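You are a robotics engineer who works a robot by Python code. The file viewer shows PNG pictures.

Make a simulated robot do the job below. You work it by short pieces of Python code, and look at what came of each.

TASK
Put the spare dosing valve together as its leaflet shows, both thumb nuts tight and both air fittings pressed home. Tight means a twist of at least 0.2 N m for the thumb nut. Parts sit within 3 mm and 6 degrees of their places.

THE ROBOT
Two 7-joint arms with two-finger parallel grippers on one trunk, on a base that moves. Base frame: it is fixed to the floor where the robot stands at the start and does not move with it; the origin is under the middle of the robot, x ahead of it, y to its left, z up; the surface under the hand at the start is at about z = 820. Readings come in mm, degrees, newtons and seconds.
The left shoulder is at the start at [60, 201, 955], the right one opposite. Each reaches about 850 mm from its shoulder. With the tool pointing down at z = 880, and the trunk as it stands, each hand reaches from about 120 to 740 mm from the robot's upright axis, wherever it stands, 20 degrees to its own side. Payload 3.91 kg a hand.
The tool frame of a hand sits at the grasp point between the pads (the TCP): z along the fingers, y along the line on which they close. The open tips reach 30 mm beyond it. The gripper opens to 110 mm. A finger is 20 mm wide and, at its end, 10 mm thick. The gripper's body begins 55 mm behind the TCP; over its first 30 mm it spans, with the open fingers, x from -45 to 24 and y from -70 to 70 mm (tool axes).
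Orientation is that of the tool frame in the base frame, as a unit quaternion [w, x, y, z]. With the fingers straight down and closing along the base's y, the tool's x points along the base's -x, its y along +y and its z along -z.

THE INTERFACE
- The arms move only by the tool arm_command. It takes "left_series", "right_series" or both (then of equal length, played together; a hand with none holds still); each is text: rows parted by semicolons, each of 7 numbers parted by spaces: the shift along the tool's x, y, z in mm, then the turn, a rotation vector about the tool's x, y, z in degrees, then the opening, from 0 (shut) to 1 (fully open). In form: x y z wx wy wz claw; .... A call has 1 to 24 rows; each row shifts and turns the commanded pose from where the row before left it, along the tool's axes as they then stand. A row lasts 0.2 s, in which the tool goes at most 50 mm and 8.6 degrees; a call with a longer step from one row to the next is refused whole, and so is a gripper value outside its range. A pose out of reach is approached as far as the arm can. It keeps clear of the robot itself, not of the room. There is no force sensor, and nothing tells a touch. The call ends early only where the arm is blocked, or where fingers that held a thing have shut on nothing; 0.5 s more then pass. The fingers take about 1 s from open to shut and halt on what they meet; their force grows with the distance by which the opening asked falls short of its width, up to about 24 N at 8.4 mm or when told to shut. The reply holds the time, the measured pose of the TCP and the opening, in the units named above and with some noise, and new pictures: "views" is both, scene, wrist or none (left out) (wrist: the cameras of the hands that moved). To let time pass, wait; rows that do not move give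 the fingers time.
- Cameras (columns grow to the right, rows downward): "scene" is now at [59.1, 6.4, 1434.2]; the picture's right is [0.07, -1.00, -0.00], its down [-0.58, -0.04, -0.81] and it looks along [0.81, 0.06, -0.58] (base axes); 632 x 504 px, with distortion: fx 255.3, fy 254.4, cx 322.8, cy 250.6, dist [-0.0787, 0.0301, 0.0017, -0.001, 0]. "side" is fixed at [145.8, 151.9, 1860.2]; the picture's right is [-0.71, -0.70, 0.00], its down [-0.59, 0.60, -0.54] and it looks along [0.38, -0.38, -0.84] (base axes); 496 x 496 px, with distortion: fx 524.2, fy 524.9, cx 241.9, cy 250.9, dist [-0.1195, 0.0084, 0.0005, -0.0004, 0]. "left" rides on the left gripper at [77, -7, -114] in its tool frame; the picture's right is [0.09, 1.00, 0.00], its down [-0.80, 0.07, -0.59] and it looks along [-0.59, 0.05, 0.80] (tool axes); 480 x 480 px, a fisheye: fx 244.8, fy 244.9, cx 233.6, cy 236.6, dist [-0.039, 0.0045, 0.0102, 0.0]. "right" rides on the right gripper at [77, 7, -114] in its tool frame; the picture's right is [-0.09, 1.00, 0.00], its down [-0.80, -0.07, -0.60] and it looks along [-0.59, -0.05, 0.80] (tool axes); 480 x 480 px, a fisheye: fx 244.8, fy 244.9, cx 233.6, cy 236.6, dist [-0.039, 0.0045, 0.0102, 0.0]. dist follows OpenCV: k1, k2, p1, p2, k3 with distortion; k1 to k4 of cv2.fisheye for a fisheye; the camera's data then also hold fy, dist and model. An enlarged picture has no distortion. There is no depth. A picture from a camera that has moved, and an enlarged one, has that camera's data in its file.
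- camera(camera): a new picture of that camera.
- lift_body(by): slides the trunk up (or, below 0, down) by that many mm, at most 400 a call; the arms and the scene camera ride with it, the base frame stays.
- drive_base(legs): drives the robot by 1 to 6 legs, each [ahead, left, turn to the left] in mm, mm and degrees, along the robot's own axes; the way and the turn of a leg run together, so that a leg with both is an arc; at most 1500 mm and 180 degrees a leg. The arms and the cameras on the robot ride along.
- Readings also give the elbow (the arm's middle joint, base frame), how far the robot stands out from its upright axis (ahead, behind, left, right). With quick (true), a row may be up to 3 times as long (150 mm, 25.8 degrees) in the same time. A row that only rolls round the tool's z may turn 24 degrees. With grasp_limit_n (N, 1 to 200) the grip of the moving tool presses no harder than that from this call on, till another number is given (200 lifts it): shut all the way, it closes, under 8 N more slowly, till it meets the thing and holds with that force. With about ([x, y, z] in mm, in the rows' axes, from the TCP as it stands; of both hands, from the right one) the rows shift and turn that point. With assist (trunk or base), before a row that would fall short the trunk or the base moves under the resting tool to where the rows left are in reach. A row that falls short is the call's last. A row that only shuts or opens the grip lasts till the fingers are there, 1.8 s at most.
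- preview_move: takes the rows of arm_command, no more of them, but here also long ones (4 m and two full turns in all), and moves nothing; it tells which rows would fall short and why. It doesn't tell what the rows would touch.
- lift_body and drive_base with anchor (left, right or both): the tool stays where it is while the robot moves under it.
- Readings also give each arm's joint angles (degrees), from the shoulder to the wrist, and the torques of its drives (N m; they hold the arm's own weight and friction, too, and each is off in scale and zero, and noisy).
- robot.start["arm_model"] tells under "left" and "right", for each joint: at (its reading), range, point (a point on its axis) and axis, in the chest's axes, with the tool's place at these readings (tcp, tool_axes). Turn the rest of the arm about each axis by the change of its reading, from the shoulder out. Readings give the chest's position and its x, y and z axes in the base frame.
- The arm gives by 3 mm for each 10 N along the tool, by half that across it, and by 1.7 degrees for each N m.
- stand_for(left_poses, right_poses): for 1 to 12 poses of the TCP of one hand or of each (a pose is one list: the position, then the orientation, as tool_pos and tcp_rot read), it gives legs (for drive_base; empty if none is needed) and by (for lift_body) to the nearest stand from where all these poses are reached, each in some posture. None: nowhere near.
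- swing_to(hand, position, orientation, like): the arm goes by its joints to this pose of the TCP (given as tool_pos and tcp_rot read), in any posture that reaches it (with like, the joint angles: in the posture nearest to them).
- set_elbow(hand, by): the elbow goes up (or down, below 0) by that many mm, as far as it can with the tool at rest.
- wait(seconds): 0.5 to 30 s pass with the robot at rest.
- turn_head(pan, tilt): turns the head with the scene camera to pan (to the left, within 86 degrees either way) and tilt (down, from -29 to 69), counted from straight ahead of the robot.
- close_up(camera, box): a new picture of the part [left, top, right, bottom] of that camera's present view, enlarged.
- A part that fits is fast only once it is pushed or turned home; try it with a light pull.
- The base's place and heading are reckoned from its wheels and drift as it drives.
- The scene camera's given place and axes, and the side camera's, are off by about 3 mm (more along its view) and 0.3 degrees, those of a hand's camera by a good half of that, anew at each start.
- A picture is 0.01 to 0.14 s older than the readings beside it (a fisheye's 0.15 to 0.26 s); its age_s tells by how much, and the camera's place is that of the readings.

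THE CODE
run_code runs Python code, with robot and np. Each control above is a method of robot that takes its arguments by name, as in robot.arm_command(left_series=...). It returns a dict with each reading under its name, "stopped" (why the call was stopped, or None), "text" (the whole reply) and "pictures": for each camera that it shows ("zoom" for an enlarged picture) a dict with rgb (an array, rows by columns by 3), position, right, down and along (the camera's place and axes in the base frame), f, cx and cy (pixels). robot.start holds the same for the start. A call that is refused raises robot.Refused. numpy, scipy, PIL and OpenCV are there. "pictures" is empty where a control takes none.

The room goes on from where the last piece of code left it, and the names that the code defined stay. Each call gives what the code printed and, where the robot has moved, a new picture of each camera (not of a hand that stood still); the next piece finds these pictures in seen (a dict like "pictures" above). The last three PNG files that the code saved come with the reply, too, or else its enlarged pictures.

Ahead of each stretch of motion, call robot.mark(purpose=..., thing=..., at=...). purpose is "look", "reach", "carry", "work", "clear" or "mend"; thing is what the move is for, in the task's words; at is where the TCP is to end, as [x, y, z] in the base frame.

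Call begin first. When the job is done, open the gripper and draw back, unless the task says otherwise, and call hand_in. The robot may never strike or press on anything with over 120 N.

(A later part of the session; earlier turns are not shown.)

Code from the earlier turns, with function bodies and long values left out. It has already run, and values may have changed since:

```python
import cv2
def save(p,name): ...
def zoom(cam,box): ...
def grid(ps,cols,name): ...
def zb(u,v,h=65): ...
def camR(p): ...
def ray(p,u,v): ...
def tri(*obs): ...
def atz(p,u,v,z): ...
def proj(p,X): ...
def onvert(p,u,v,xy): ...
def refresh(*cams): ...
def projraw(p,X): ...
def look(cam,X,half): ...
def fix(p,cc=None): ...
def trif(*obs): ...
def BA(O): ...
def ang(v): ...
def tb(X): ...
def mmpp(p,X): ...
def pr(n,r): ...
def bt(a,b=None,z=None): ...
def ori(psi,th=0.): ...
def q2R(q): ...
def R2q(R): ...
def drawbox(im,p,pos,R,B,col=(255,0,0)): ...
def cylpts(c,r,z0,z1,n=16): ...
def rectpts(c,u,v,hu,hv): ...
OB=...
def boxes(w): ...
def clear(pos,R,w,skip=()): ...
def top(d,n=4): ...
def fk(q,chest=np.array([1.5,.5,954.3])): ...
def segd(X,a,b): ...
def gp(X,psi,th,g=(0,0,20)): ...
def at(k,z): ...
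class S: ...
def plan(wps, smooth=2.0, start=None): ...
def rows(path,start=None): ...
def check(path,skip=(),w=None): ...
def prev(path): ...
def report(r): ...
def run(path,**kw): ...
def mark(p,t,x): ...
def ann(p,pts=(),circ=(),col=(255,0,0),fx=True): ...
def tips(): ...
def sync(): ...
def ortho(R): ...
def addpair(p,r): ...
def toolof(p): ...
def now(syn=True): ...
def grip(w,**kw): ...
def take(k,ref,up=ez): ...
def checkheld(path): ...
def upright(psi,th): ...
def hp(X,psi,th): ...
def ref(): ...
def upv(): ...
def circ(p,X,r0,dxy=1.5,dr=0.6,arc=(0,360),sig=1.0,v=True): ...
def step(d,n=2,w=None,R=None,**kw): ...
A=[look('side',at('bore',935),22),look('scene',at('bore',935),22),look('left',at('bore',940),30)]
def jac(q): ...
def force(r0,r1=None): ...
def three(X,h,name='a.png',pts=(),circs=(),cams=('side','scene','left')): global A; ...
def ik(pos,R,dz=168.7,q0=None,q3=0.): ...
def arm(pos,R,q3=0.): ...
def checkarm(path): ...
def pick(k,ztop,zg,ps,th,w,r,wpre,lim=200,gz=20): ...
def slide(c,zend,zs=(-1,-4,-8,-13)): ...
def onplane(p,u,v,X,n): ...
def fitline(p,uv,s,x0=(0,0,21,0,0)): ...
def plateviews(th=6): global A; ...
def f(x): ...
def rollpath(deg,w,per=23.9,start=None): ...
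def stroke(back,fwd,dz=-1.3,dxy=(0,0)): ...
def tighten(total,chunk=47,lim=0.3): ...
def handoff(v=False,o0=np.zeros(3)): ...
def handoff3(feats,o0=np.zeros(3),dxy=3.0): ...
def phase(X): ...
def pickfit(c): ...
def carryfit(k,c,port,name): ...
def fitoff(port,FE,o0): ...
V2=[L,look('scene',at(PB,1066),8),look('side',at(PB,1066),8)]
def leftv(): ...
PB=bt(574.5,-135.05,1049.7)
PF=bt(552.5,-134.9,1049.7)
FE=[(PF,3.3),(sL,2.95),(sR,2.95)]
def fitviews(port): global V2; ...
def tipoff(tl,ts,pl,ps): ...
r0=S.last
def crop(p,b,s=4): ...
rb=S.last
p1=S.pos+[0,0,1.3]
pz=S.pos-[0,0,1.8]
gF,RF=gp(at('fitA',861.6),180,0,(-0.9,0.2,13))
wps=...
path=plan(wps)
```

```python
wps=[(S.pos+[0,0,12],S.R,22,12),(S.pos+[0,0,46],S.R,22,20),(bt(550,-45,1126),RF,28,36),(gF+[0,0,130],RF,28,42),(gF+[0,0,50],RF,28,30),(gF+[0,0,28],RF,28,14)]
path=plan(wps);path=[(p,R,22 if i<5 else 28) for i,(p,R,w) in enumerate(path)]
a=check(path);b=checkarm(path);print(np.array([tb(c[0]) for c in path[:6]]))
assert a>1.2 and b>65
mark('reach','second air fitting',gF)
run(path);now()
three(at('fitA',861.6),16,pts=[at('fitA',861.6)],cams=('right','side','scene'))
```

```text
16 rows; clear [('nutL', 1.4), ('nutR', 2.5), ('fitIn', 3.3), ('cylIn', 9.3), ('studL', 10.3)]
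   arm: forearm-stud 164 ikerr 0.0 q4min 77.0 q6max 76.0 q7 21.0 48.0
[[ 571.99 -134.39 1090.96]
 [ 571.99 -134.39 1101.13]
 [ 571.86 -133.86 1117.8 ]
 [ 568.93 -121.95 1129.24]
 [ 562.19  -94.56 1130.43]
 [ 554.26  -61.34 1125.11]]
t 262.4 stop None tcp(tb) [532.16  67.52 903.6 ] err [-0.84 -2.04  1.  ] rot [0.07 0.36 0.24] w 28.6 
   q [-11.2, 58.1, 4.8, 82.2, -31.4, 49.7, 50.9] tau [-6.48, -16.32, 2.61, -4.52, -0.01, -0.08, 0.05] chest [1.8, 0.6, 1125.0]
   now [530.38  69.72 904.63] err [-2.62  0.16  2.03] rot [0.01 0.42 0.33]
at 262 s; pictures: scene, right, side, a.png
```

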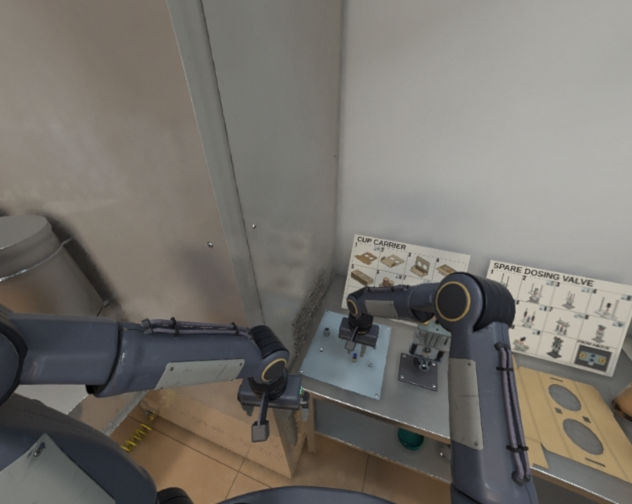

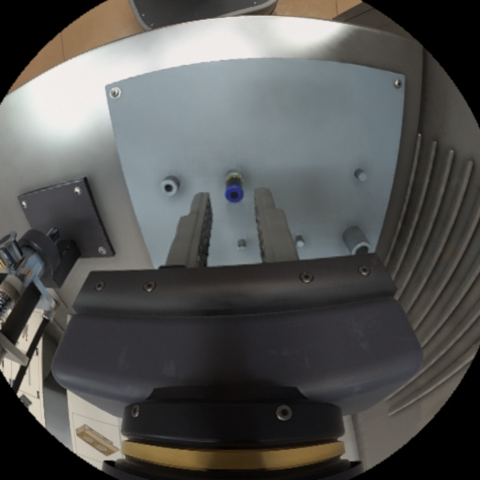

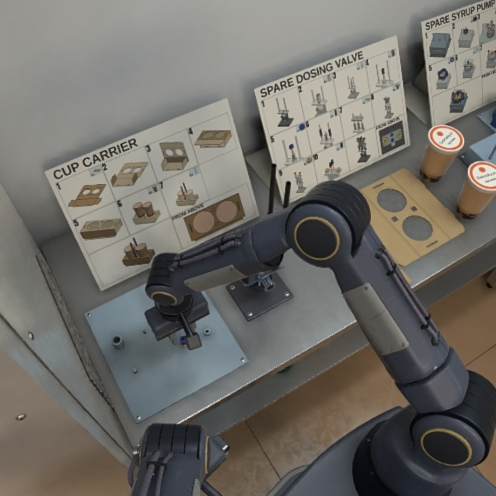

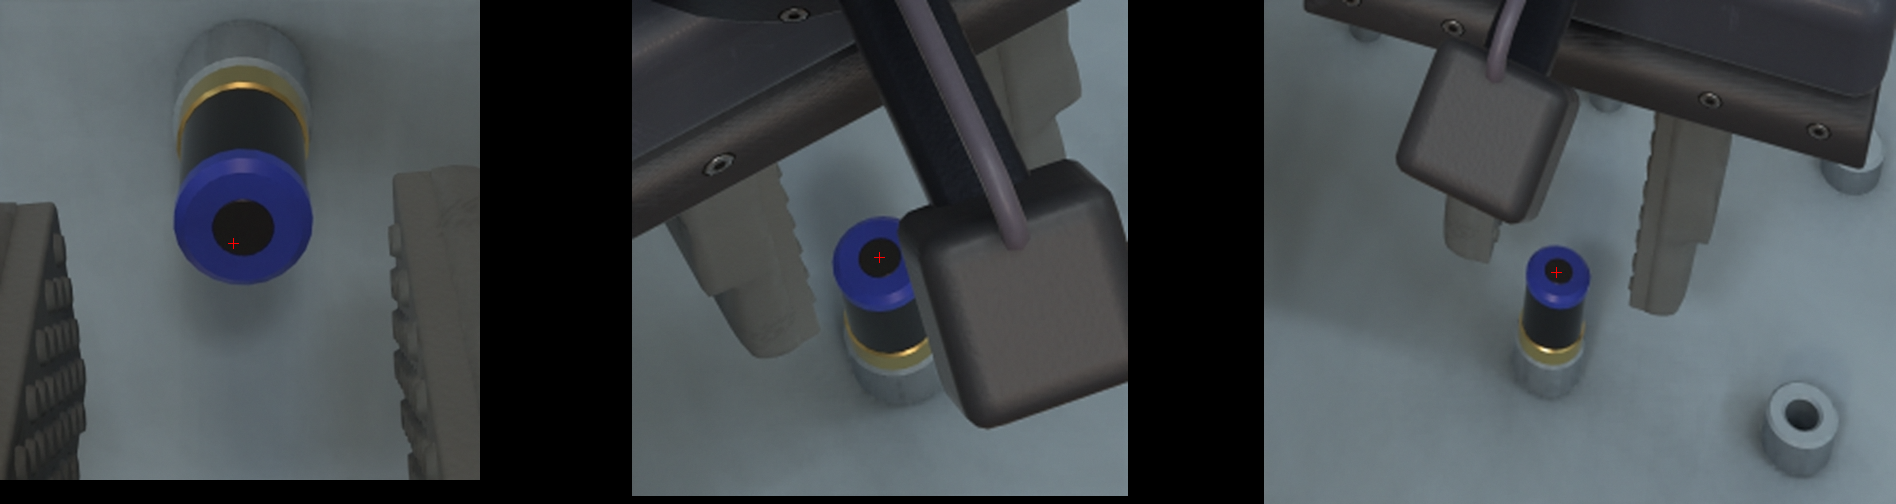

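```python
c=atz(fix(A[0]),243,227.5,861.6);print(tb(c))
c=pickfit(c)
```

```text
[532.3   70.86 861.6 ]
5 rows; clear [('fitA', 4.7), ('tray', 18.0), ('cupfitB', 28.1), ('pinB', 59.6), ('post', 63.1)]
t 263.7 stop None tcp(tb) [532.28  67.86 872.2 ] err [ 0.88 -2.8  -2.4 ] rot [ 0.1   0.13 -0.1 ] w 25.5 
   q [-10.8, 61.7, 3.4, 81.8, -32.2, 45.9, 51.8] tau [-6.3, -17.44, 2.57, -3.66, -0.08, -0.16, 0.08] chest [1.9, 0.7, 1125.0]
   now [532.1   67.67 872.31] err [ 0.69 -2.99 -2.29] rot [-0.02  0.07 -0.2 ]
   circ right [531.51  69.41 861.6 ] d [-0.79 -1.45] r 2.95 score 4.12
off 1.5431533969304156
t 265.0 stop None tcp(tb) [532.9   68.65 872.6 ] err [ 0.8  -0.57  0.29] rot [ 0.07 -0.52  0.09] w 12.8 
   q [-11.1, 61.6, 3.2, 82.0, -32.4, 45.4, 52.1] tau [-6.3, -17.15, 2.62, -4.04, -0.03, -0.06, 0.02] chest [1.9, 0.7, 1125.0]
   now [532.97  69.27 873.08] err [0.87 0.06 0.77] rot [ 0.07 -0.35  0.06]
   circ right [529.07  68.53 861.6 ] d [-2.44 -0.88] r 2.95 score 1.94
at 265 s; pictures: scene, right, side, a.png
```

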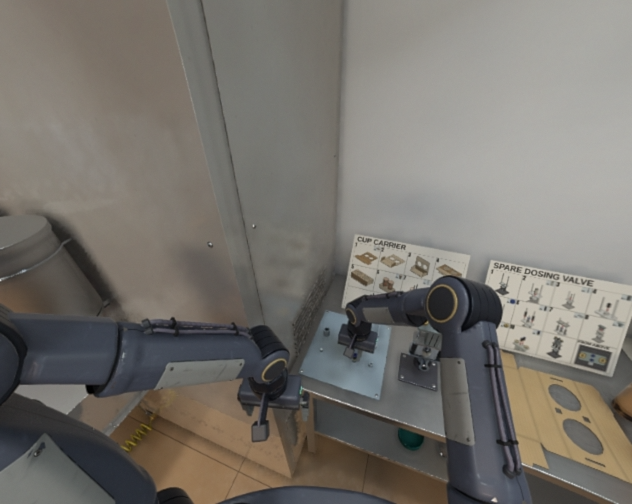

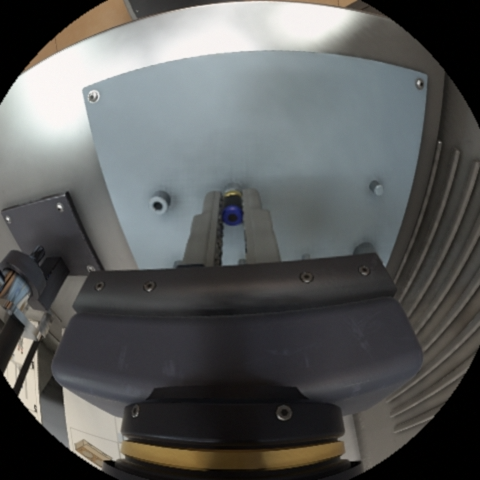

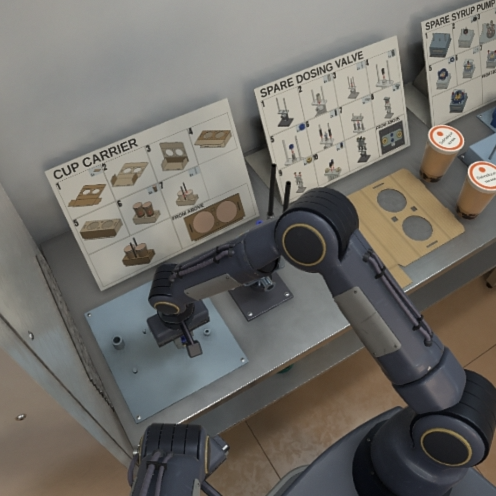

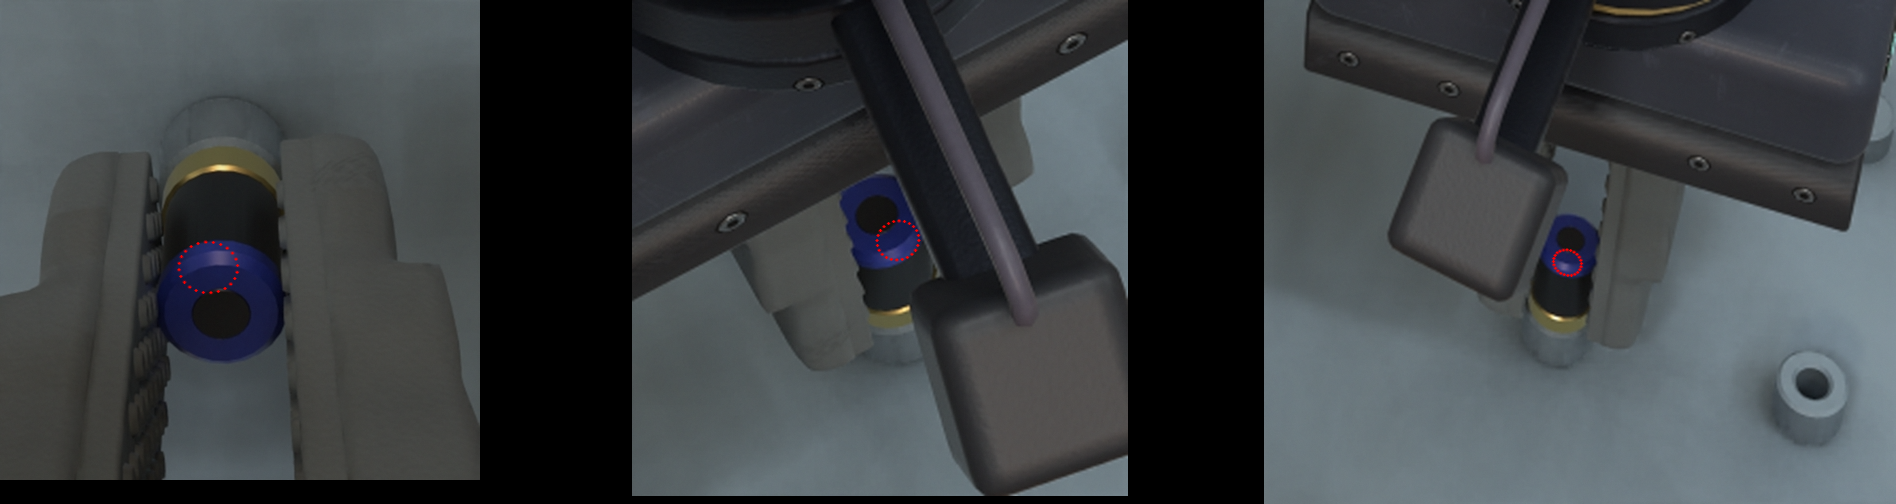

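```python
c=atz(fix(A[0]),221,314,861.6);print('hand',tb(c), 'tool',S.R.T@(c-S.pos))
print('side',tb(atz(fix(A[1]),877-632,215,861.6)),'scene',tb(atz(fix(A[2]),1571-1264,239,861.6)))
h=look('right',c-[0,0,9],13)
c,r_=circ(h,c,3.0,dxy=1,dr=.1)
im=ann(h,[],[(c,r_),(c-[0,0,19],6.4),(c-[0,0,19],7.0),(c-[0,0,23],7.0)])
grid([cv2.resize(im,None,fx=2,fy=2)],1,'a.png')
```

```text
hand [534.7   69.34 861.6 ] tool [-1.68  0.07 11.49]
side [533.88  69.3  861.6 ] scene [534.64  68.91 861.6 ]
   circ right [534.72  69.36 861.6 ] d [0.02 0.02] r 3.04 score 3.46
at 265 s; pictures: a.png
```

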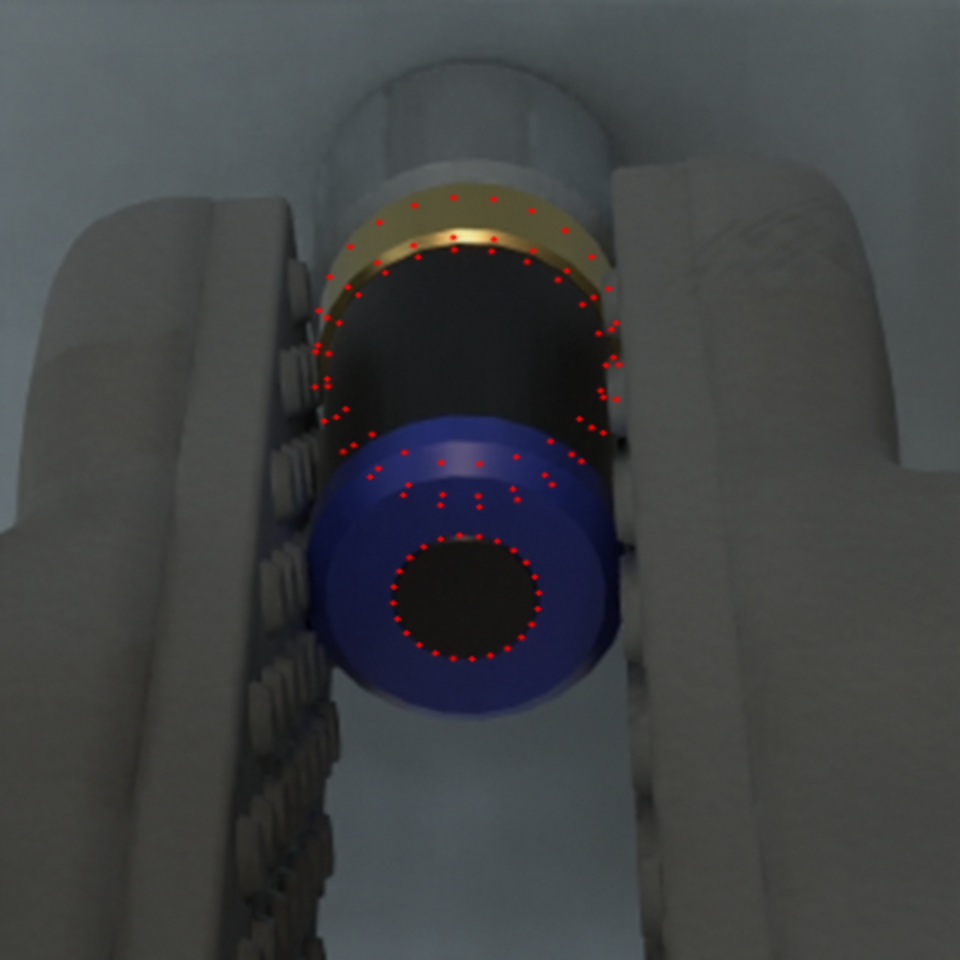

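```python
carryfit('fitA',c,PF,'second air fitting')
S.g=S.g+3.8*S.up;print(tb(ref()))
```

```text
held ref in tool [-1.52  0.06 46.49] up [  -0.5     0.09 -100.  ]
18 rows; clear [('cupfitA', 9.1), ('fitIn', 9.5), ('nutL', 10.9), ('nutR', 11.0), ('tray', 17.4)]
   held clear [('cylIn', 7.4), ('cupfitA', 9.7), ('fitIn', 10.2), ('nutL', 19.6)]
   arm: forearm-stud 154 ikerr 0.0 q4min 78.0 q6max 77.0 q7 22.0 50.0
t 269.2 stop None tcp(tb) [ 551.64 -134.18 1101.6 ] err [ 2.1   0.78 -1.88] rot [ 0.14  0.08 -0.1 ] w 12.8 
   q [3.9, 25.6, 5.5, 85.0, -23.7, 71.2, 23.7] tau [-4.77, -12.61, 2.57, -5.63, 0.01, -0.06, 0.02] chest [2.5, -0.4, 1124.2]
   now [ 552.01 -134.27 1101.61] err [ 2.47  0.69 -1.87] rot [ 0.16  0.12 -0.16]
[ 553.67 -134.09 1055.13] [ 0.11 -0.16 57.3 ]
[ 553.68 -134.1  1058.93]
at 269 s; pictures: scene, right, side, a.png
```

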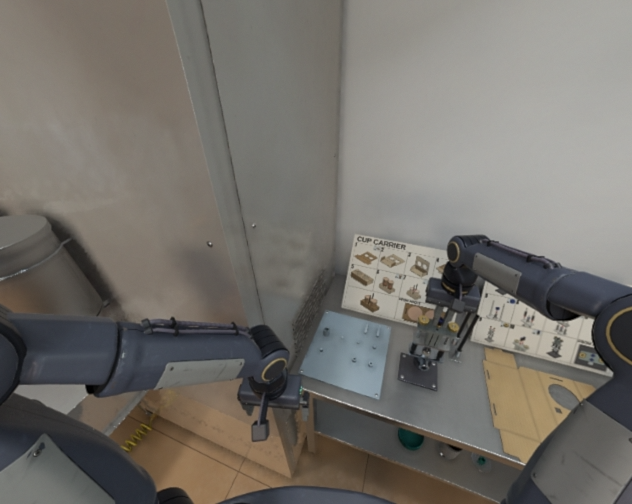

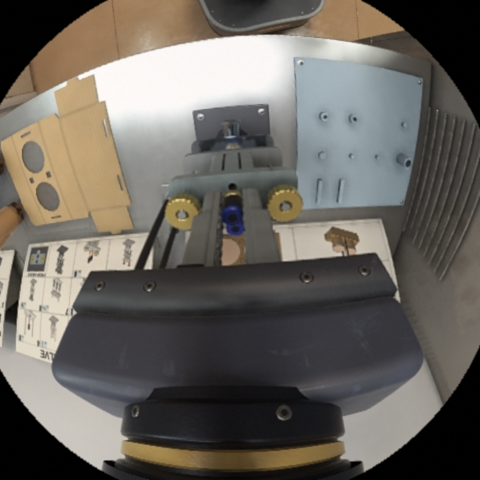

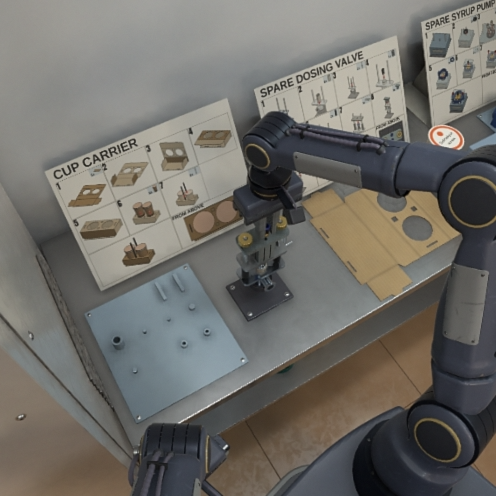

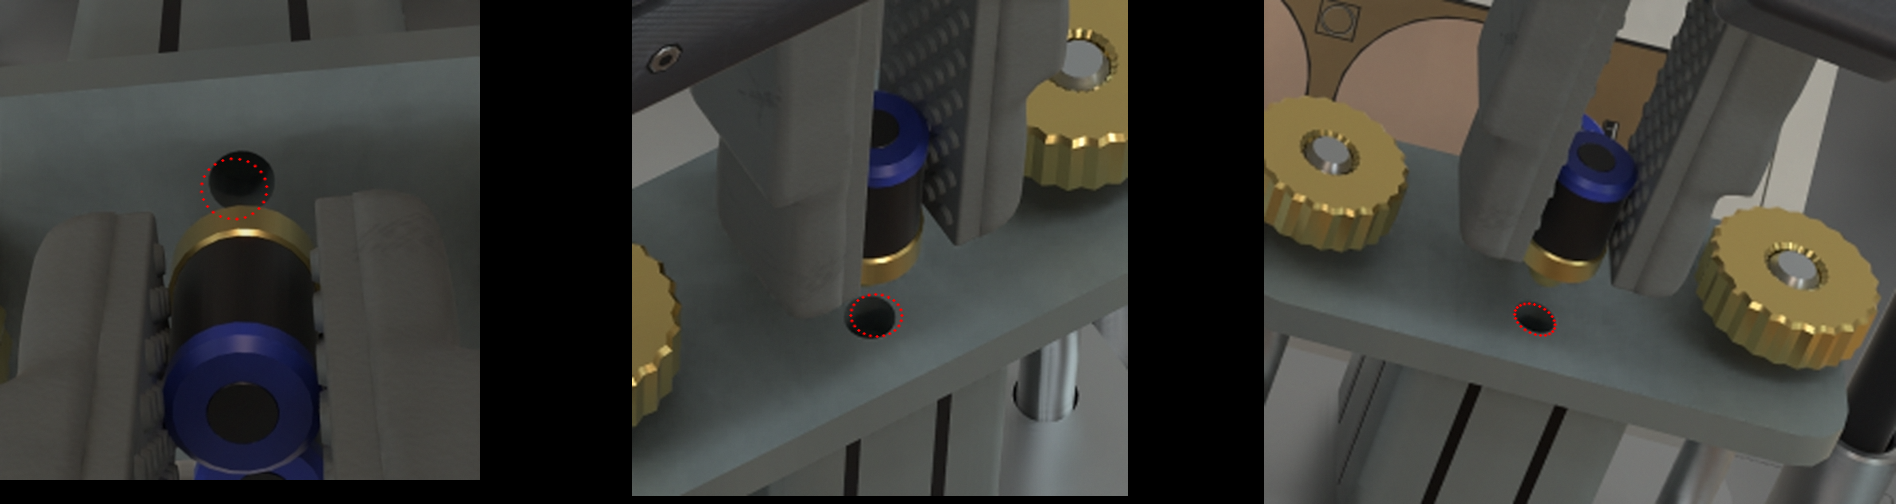

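```python
now();refresh()
print(FE)
o,d=fitoff(PF,FE,bt(-0.8,0.6,0))
fitviews(PB)
print(tb(ref()))
```

```text
now [ 552.01 -134.27 1101.61] err [0. 0. 0.] rot [0. 0. 0.]
[(array([ 500.66, -269.81, 1049.7 ]), 3.3), (array([ 520.99, -236.  , 1065.8 ]), 2.95), (array([ 501.83, -309.54, 1065.8 ]), 2.95)]
   offset3 [-0.49  0.63  0.  ] res [-1.81  2.46  1.35 -1.37  0.39 -1.  ]
port-tip [-1.67 -0.17 -9.23]
[ 553.68 -134.1  1058.93]
at 269 s; pictures: a.png
```

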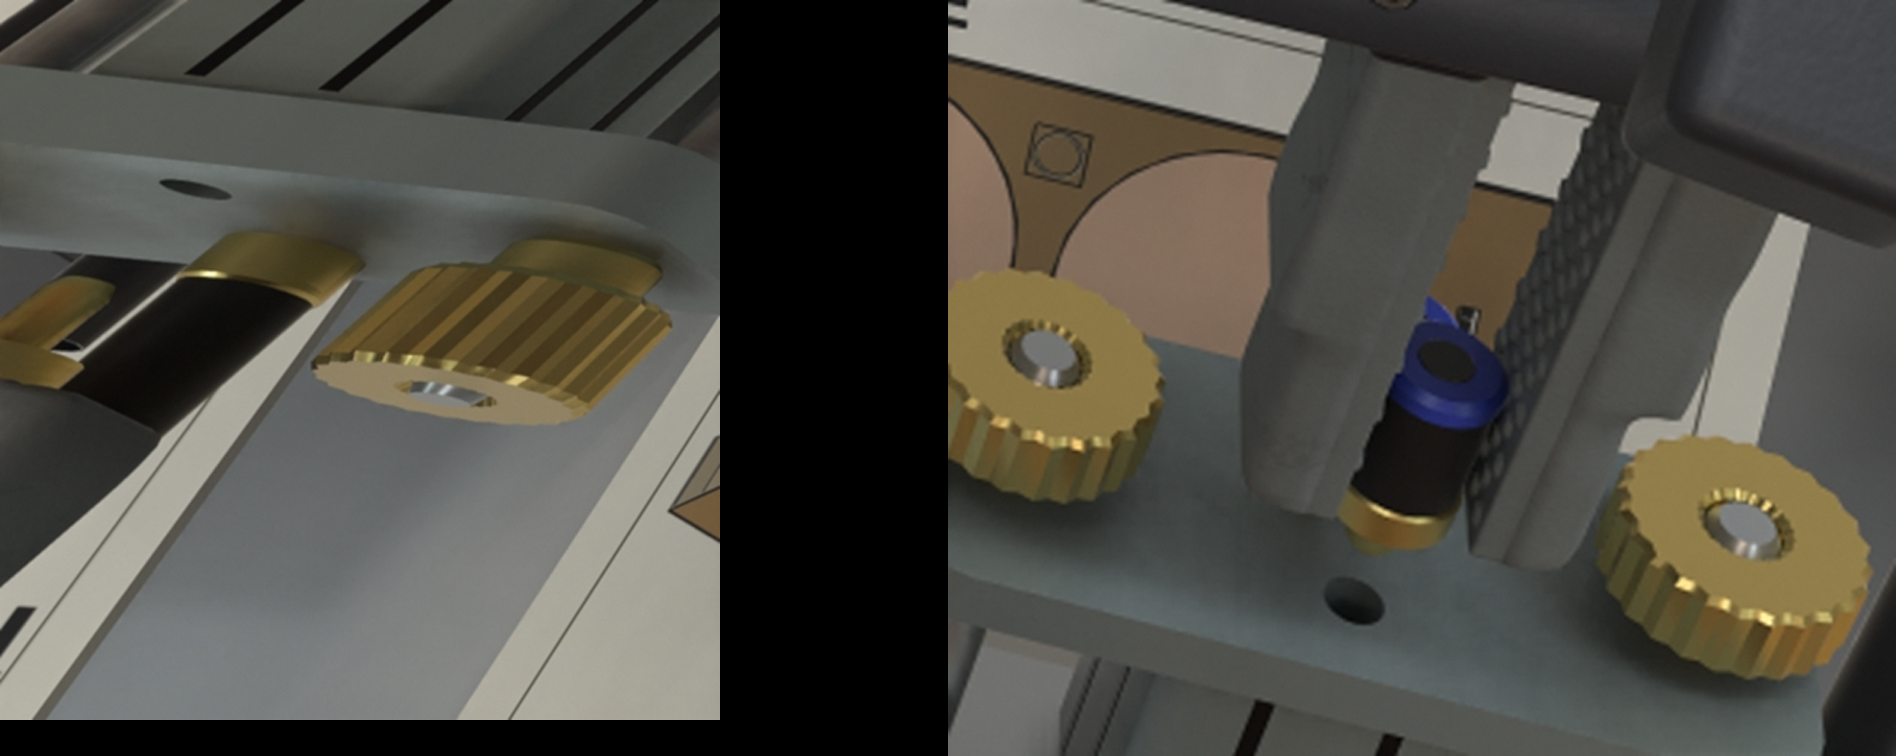

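```python
d2=tipoff((88,286),(1374,538),(195,189),(1354,601))
```

```text
[0.12 0.12] [0.32 0.32] port-tip [ -0.72  -0.6  -10.62]
at 269 s; pictures: none, as the robot has not moved
```

```python
p0=S.pos.copy();dd=bt(-0.9,-0.35,-8.3)
run([(p0+dd*f,S.R,0) for f in (.45,.8,1,1,1)]);now();refresh()
print(tb(ref()))
o,d=fitoff(PF,FE[1:],o)
fitviews(PB)
```

```text
t 270.3 stop None tcp(tb) [ 549.74 -134.06 1090.8 ] err [-1.37  0.56 -2.51] rot [-0.02 -0.04  0.06] w 12.8 
   q [4.3, 25.9, 5.2, 86.3, -23.9, 69.5, 23.9] tau [-4.88, -12.5, 2.61, -5.38, -0.1, -0.13, 0.05] chest [2.5, -0.4, 1124.2]
   now [ 550.11 -135.28 1092.14] err [-1.   -0.66 -1.17] rot [-0.08 -0.01  0.04]
[ 551.79 -135.17 1049.46]
   offset3 [-0.33  0.09 -0.11] res [ 0.02  0.27 -0.02 -0.27]
port-tip [0.38 0.36 0.13]
at 270 s; pictures: scene, right, side, a.png
```

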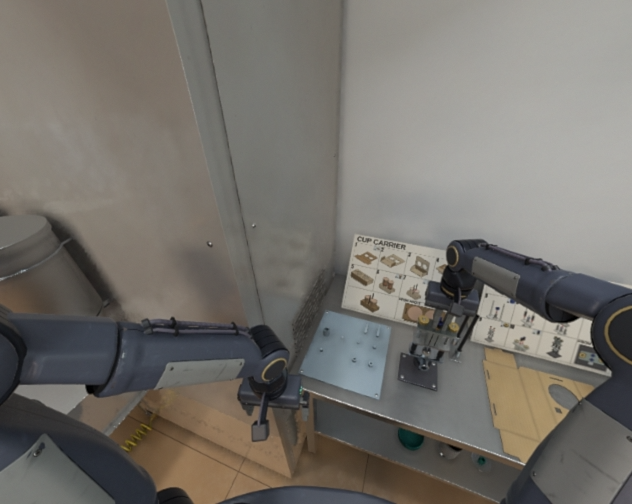

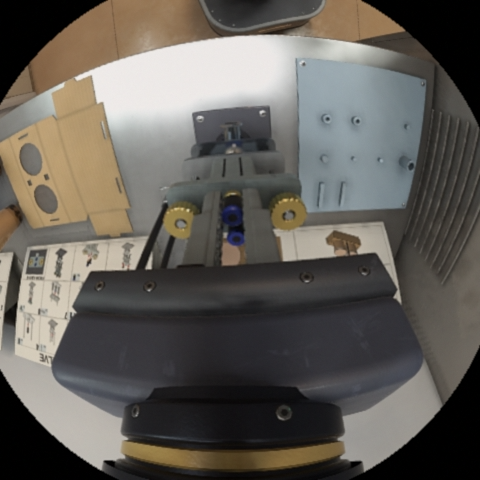

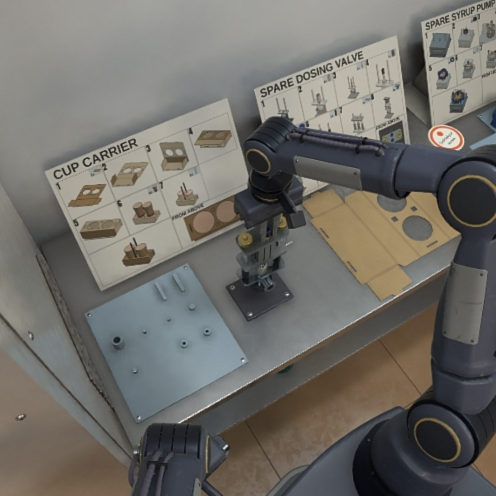

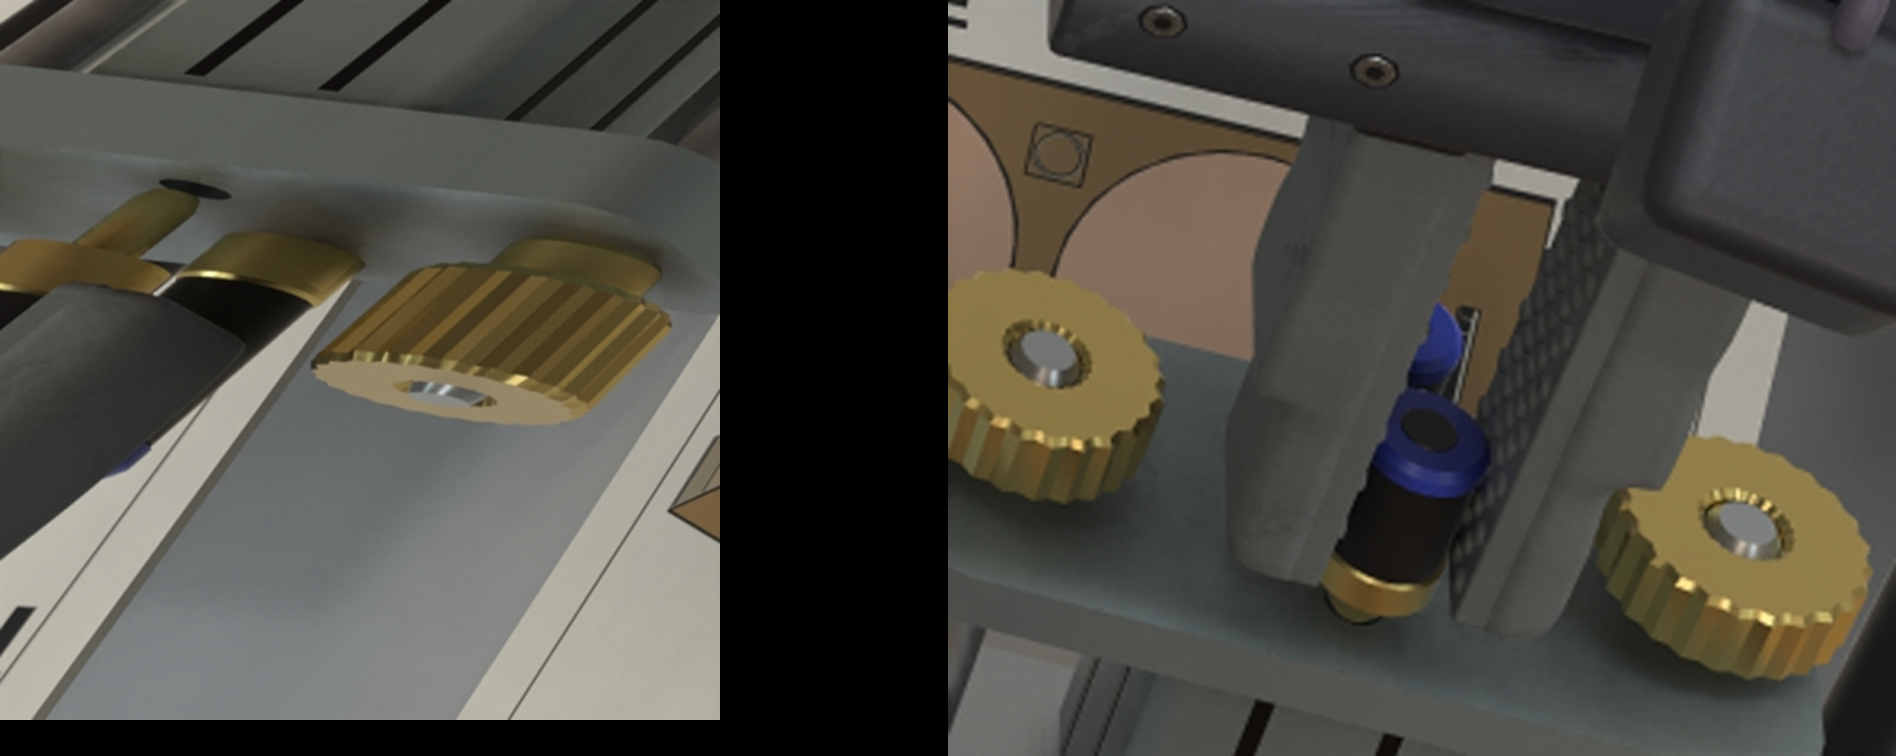

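```python
d2=tipoff((172,194),(1354,605),(195,189),(1354,601))
L=V2[0]['rgb'];Sc=V2[1]['rgb']
grid([cv2.resize(L[90:190,60:180],None,fx=7,fy=7,interpolation=cv2.INTER_CUBIC),cv2.resize(Sc[340:440,220:340],None,fx=7,fy=7,interpolation=cv2.INTER_CUBIC)],2,'a.png')
```

```text
[0.48 0.48] [0.3 0.3] port-tip [ 2.   -0.29 -1.38]
at 270 s; pictures: a.png
```

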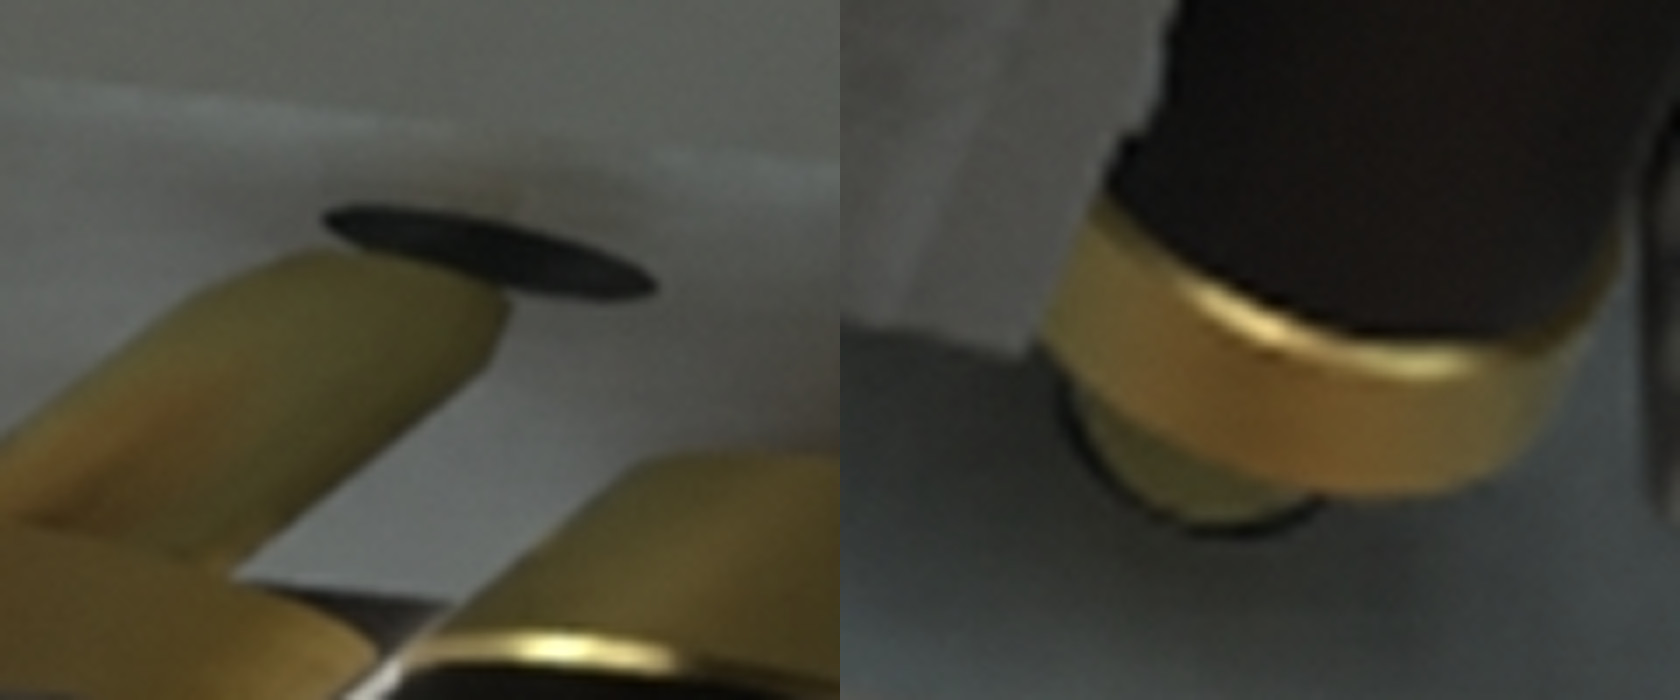

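```python
p0=S.pos.copy();dd=bt(1.5,0,-0.3)
run([(p0+dd*f,S.R,0) for f in (.7,1,1,1)]);now();refresh();r0=S.last
print(tb(ref()))
o,d=fitoff(PF,FE[1:],o)
fitviews(PB)
L=V2[0]['rgb'];Sc=V2[1]['rgb']
grid([cv2.resize(L[90:190,60:180],None,fx=7,fy=7,interpolation=cv2.INTER_CUBIC),cv2.resize(Sc[340:440,220:340],None,fx=7,fy=7,interpolation=cv2.INTER_CUBIC)],2,'a.png')
```

```text
t 271.2 stop None tcp(tb) [ 553.03 -135.16 1092.  ] err [1.42 0.12 0.16] rot [ 0.06 -0.03  0.02] w 12.8 
   q [4.3, 26.2, 5.2, 85.7, -23.9, 69.7, 23.7] tau [-4.32, -12.52, 2.59, -5.47, -0.04, -0.14, -0.01] chest [2.5, -0.4, 1124.2]
   now [ 552.32 -135.85 1093.33] err [ 0.71 -0.57  1.49] rot [-0.05  0.08 -0.04]
[ 553.94 -135.77 1050.65]
   offset3 [-0.17 -1.51  0.84] res [ 0.02  0.27 -0.02 -0.27]
port-tip [-1.61 -0.64 -0.11]
at 271 s; pictures: scene, side, a.png
```

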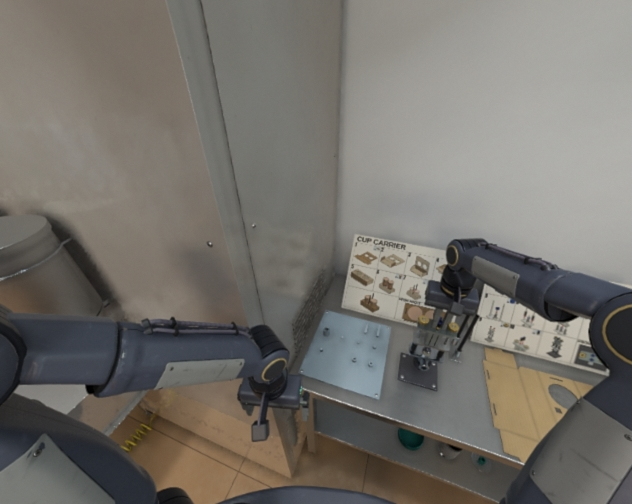

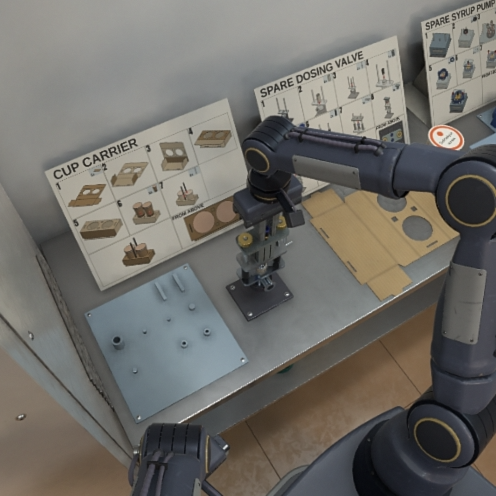

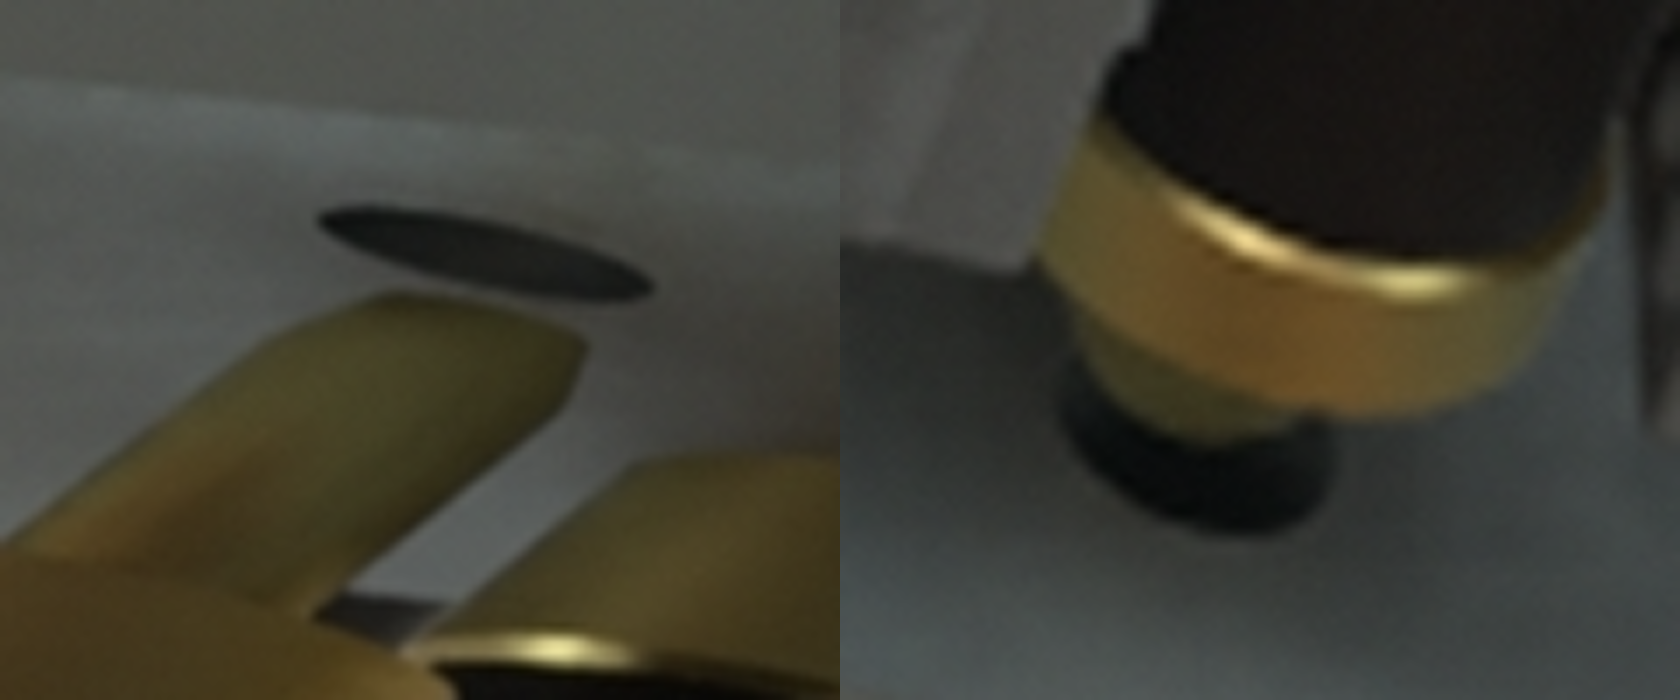

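```python
cl=lambda u,v:((60+u/7)*1.5,(90+v/7)*1.5)
cs=lambda u,v:((220+(u-840)/7)*1.5+948,(340+v/7)*1.5)
d2=tipoff(cl(478,323),cs(1200,374),cl(486,255),cs(1198,429))
d1=tipoff(cl(402,280),cs(1205,454),cl(490,254),cs(1201,433))
```

```text
[0.02 0.02] [0.3 0.3] port-tip [-1.03 -0.38 -1.12]
[0.23 0.23] [0.23 0.23] port-tip [ 1.7  -0.26 -1.21]
at 271 s; pictures: none, as the robot has not moved
```

```python
p0=S.pos.copy()
mark('work','second air fitting',p0+bt(-0.6,-0.25,-9.5))
run([(p0+bt(*d_),S.R,0) for d_ in ((-.55,-.2,-.4),(-.6,-.25,-1.6),(-.6,-.25,-3.4),(-.6,-.25,-5),(-.6,-.25,-5))]);force(r0);now(False);refresh()
fitviews(PB)
```

```text
t 272.3 stop None tcp(tb) [ 551.83 -136.51 1088.3 ] err [ 0.11 -0.41 -0.03] rot [ 0.11 -0.11  0.06] w 12.8 
   q [4.4, 26.2, 5.1, 86.5, -24.0, 68.9, 23.8] tau [-4.14, -13.48, 2.53, -5.49, -0.04, -0.11, -0.02] chest [2.5, -0.4, 1124.2]
   pushes with (table axes) [-0.26 -0.32  1.05]
   now [ 550.24 -134.83 1088.24] err [-1.48  1.27 -0.09] rot [ 0.08 -0.08  0.08]
at 272 s; pictures: scene, right, side, a.png
```

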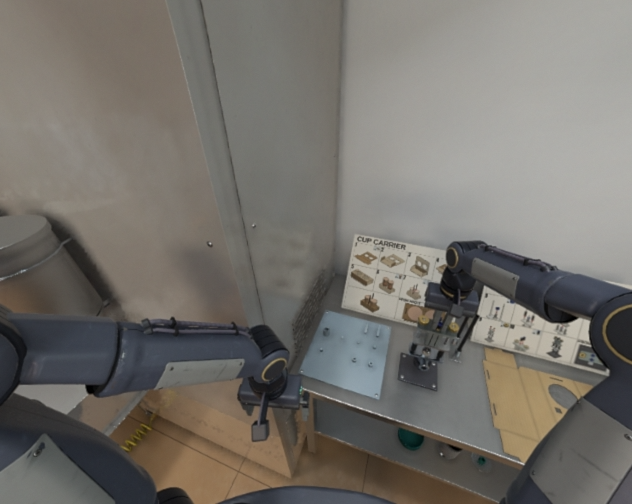

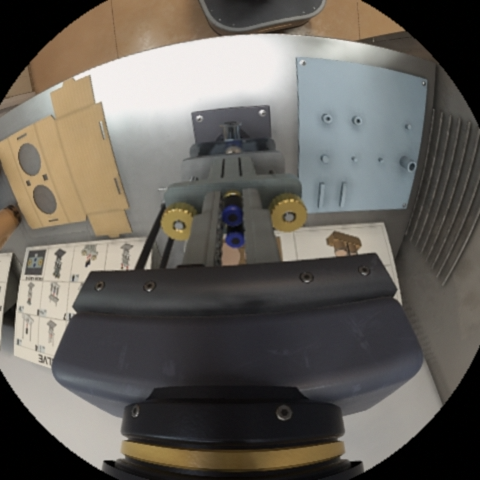

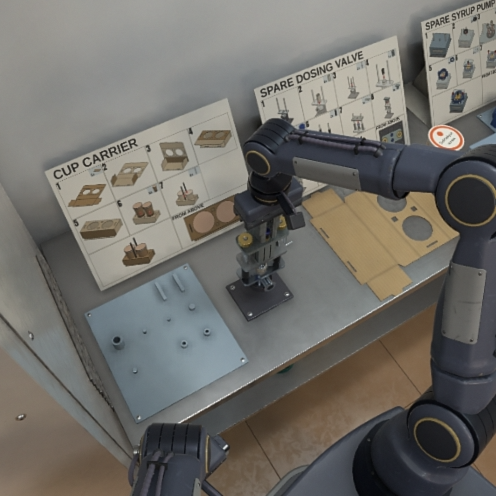

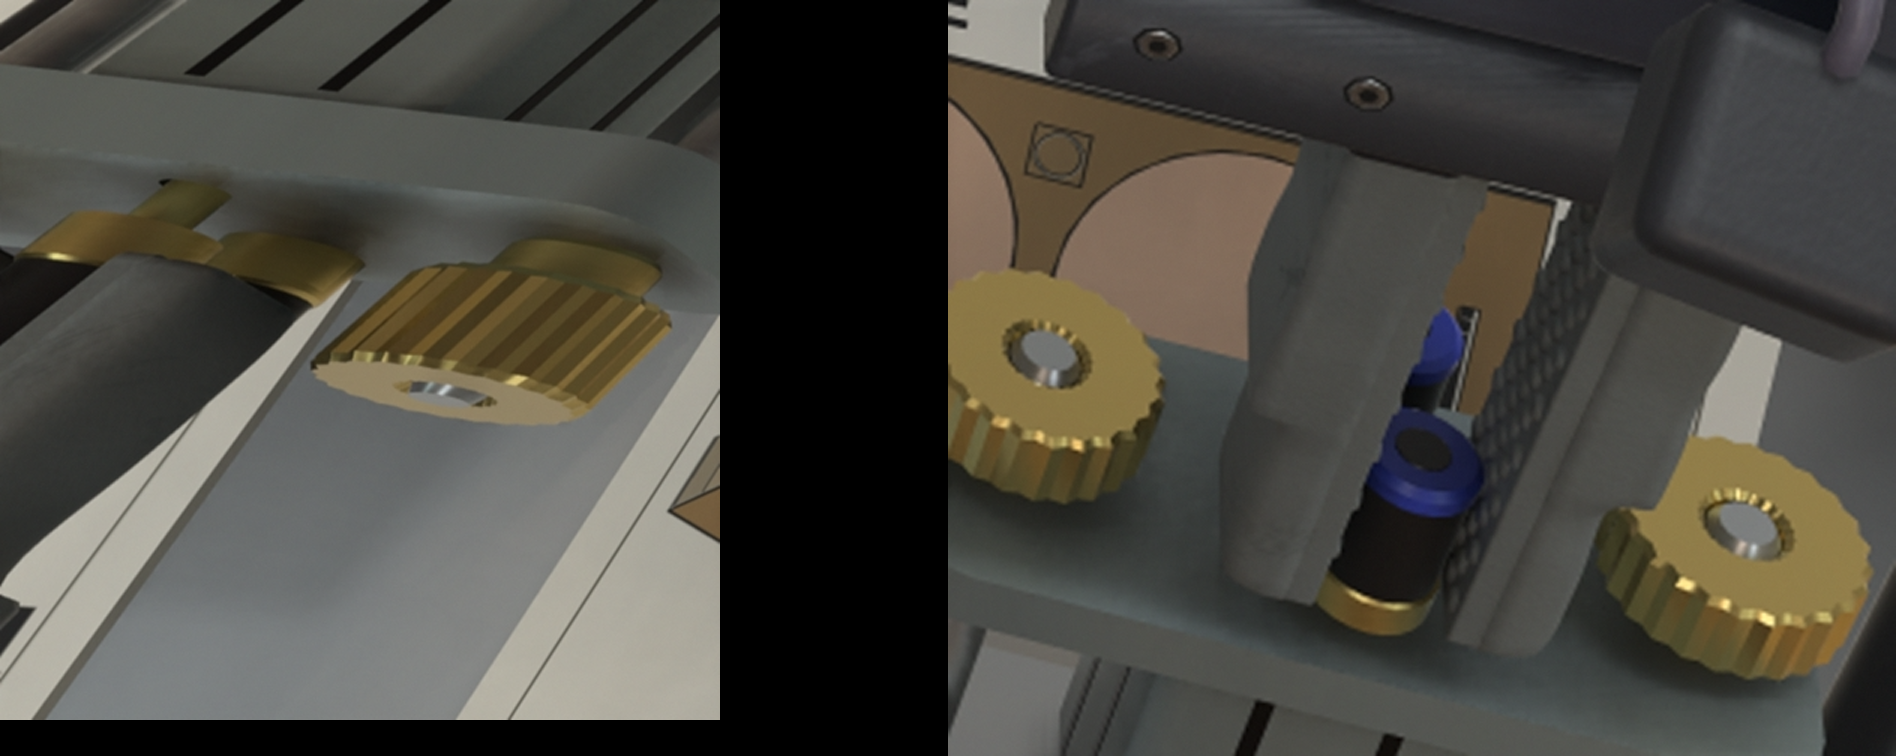

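```python
p1=S.pos.copy()
run([(p1-[0,0,z_],S.R,0) for z_ in (2,4,6,7.5,9,10.5,10.5,10.5)]);force(r0);now(False);refresh()
fitviews(PB)
```

```text
t 274.0 stop None tcp(tb) [ 552.06 -135.42 1084.1 ] err [0.34 0.68 6.27] rot [ 0.12 -0.22  0.06] w 12.8 
   q [4.5, 26.6, 5.0, 86.8, -24.2, 68.1, 23.9] tau [-2.44, -7.48, 1.23, -1.88, 0.03, -0.13, 0.02] chest [1.1, -0.2, 1124.3]
   pushes with (table axes) [ -0.2    0.29 -12.63]
   now [ 551.87 -135.18 1085.66] err [0.15 0.92 7.83] rot [ 0.08 -0.25  0.03]
at 274 s; pictures: scene, right, side, a.png
```

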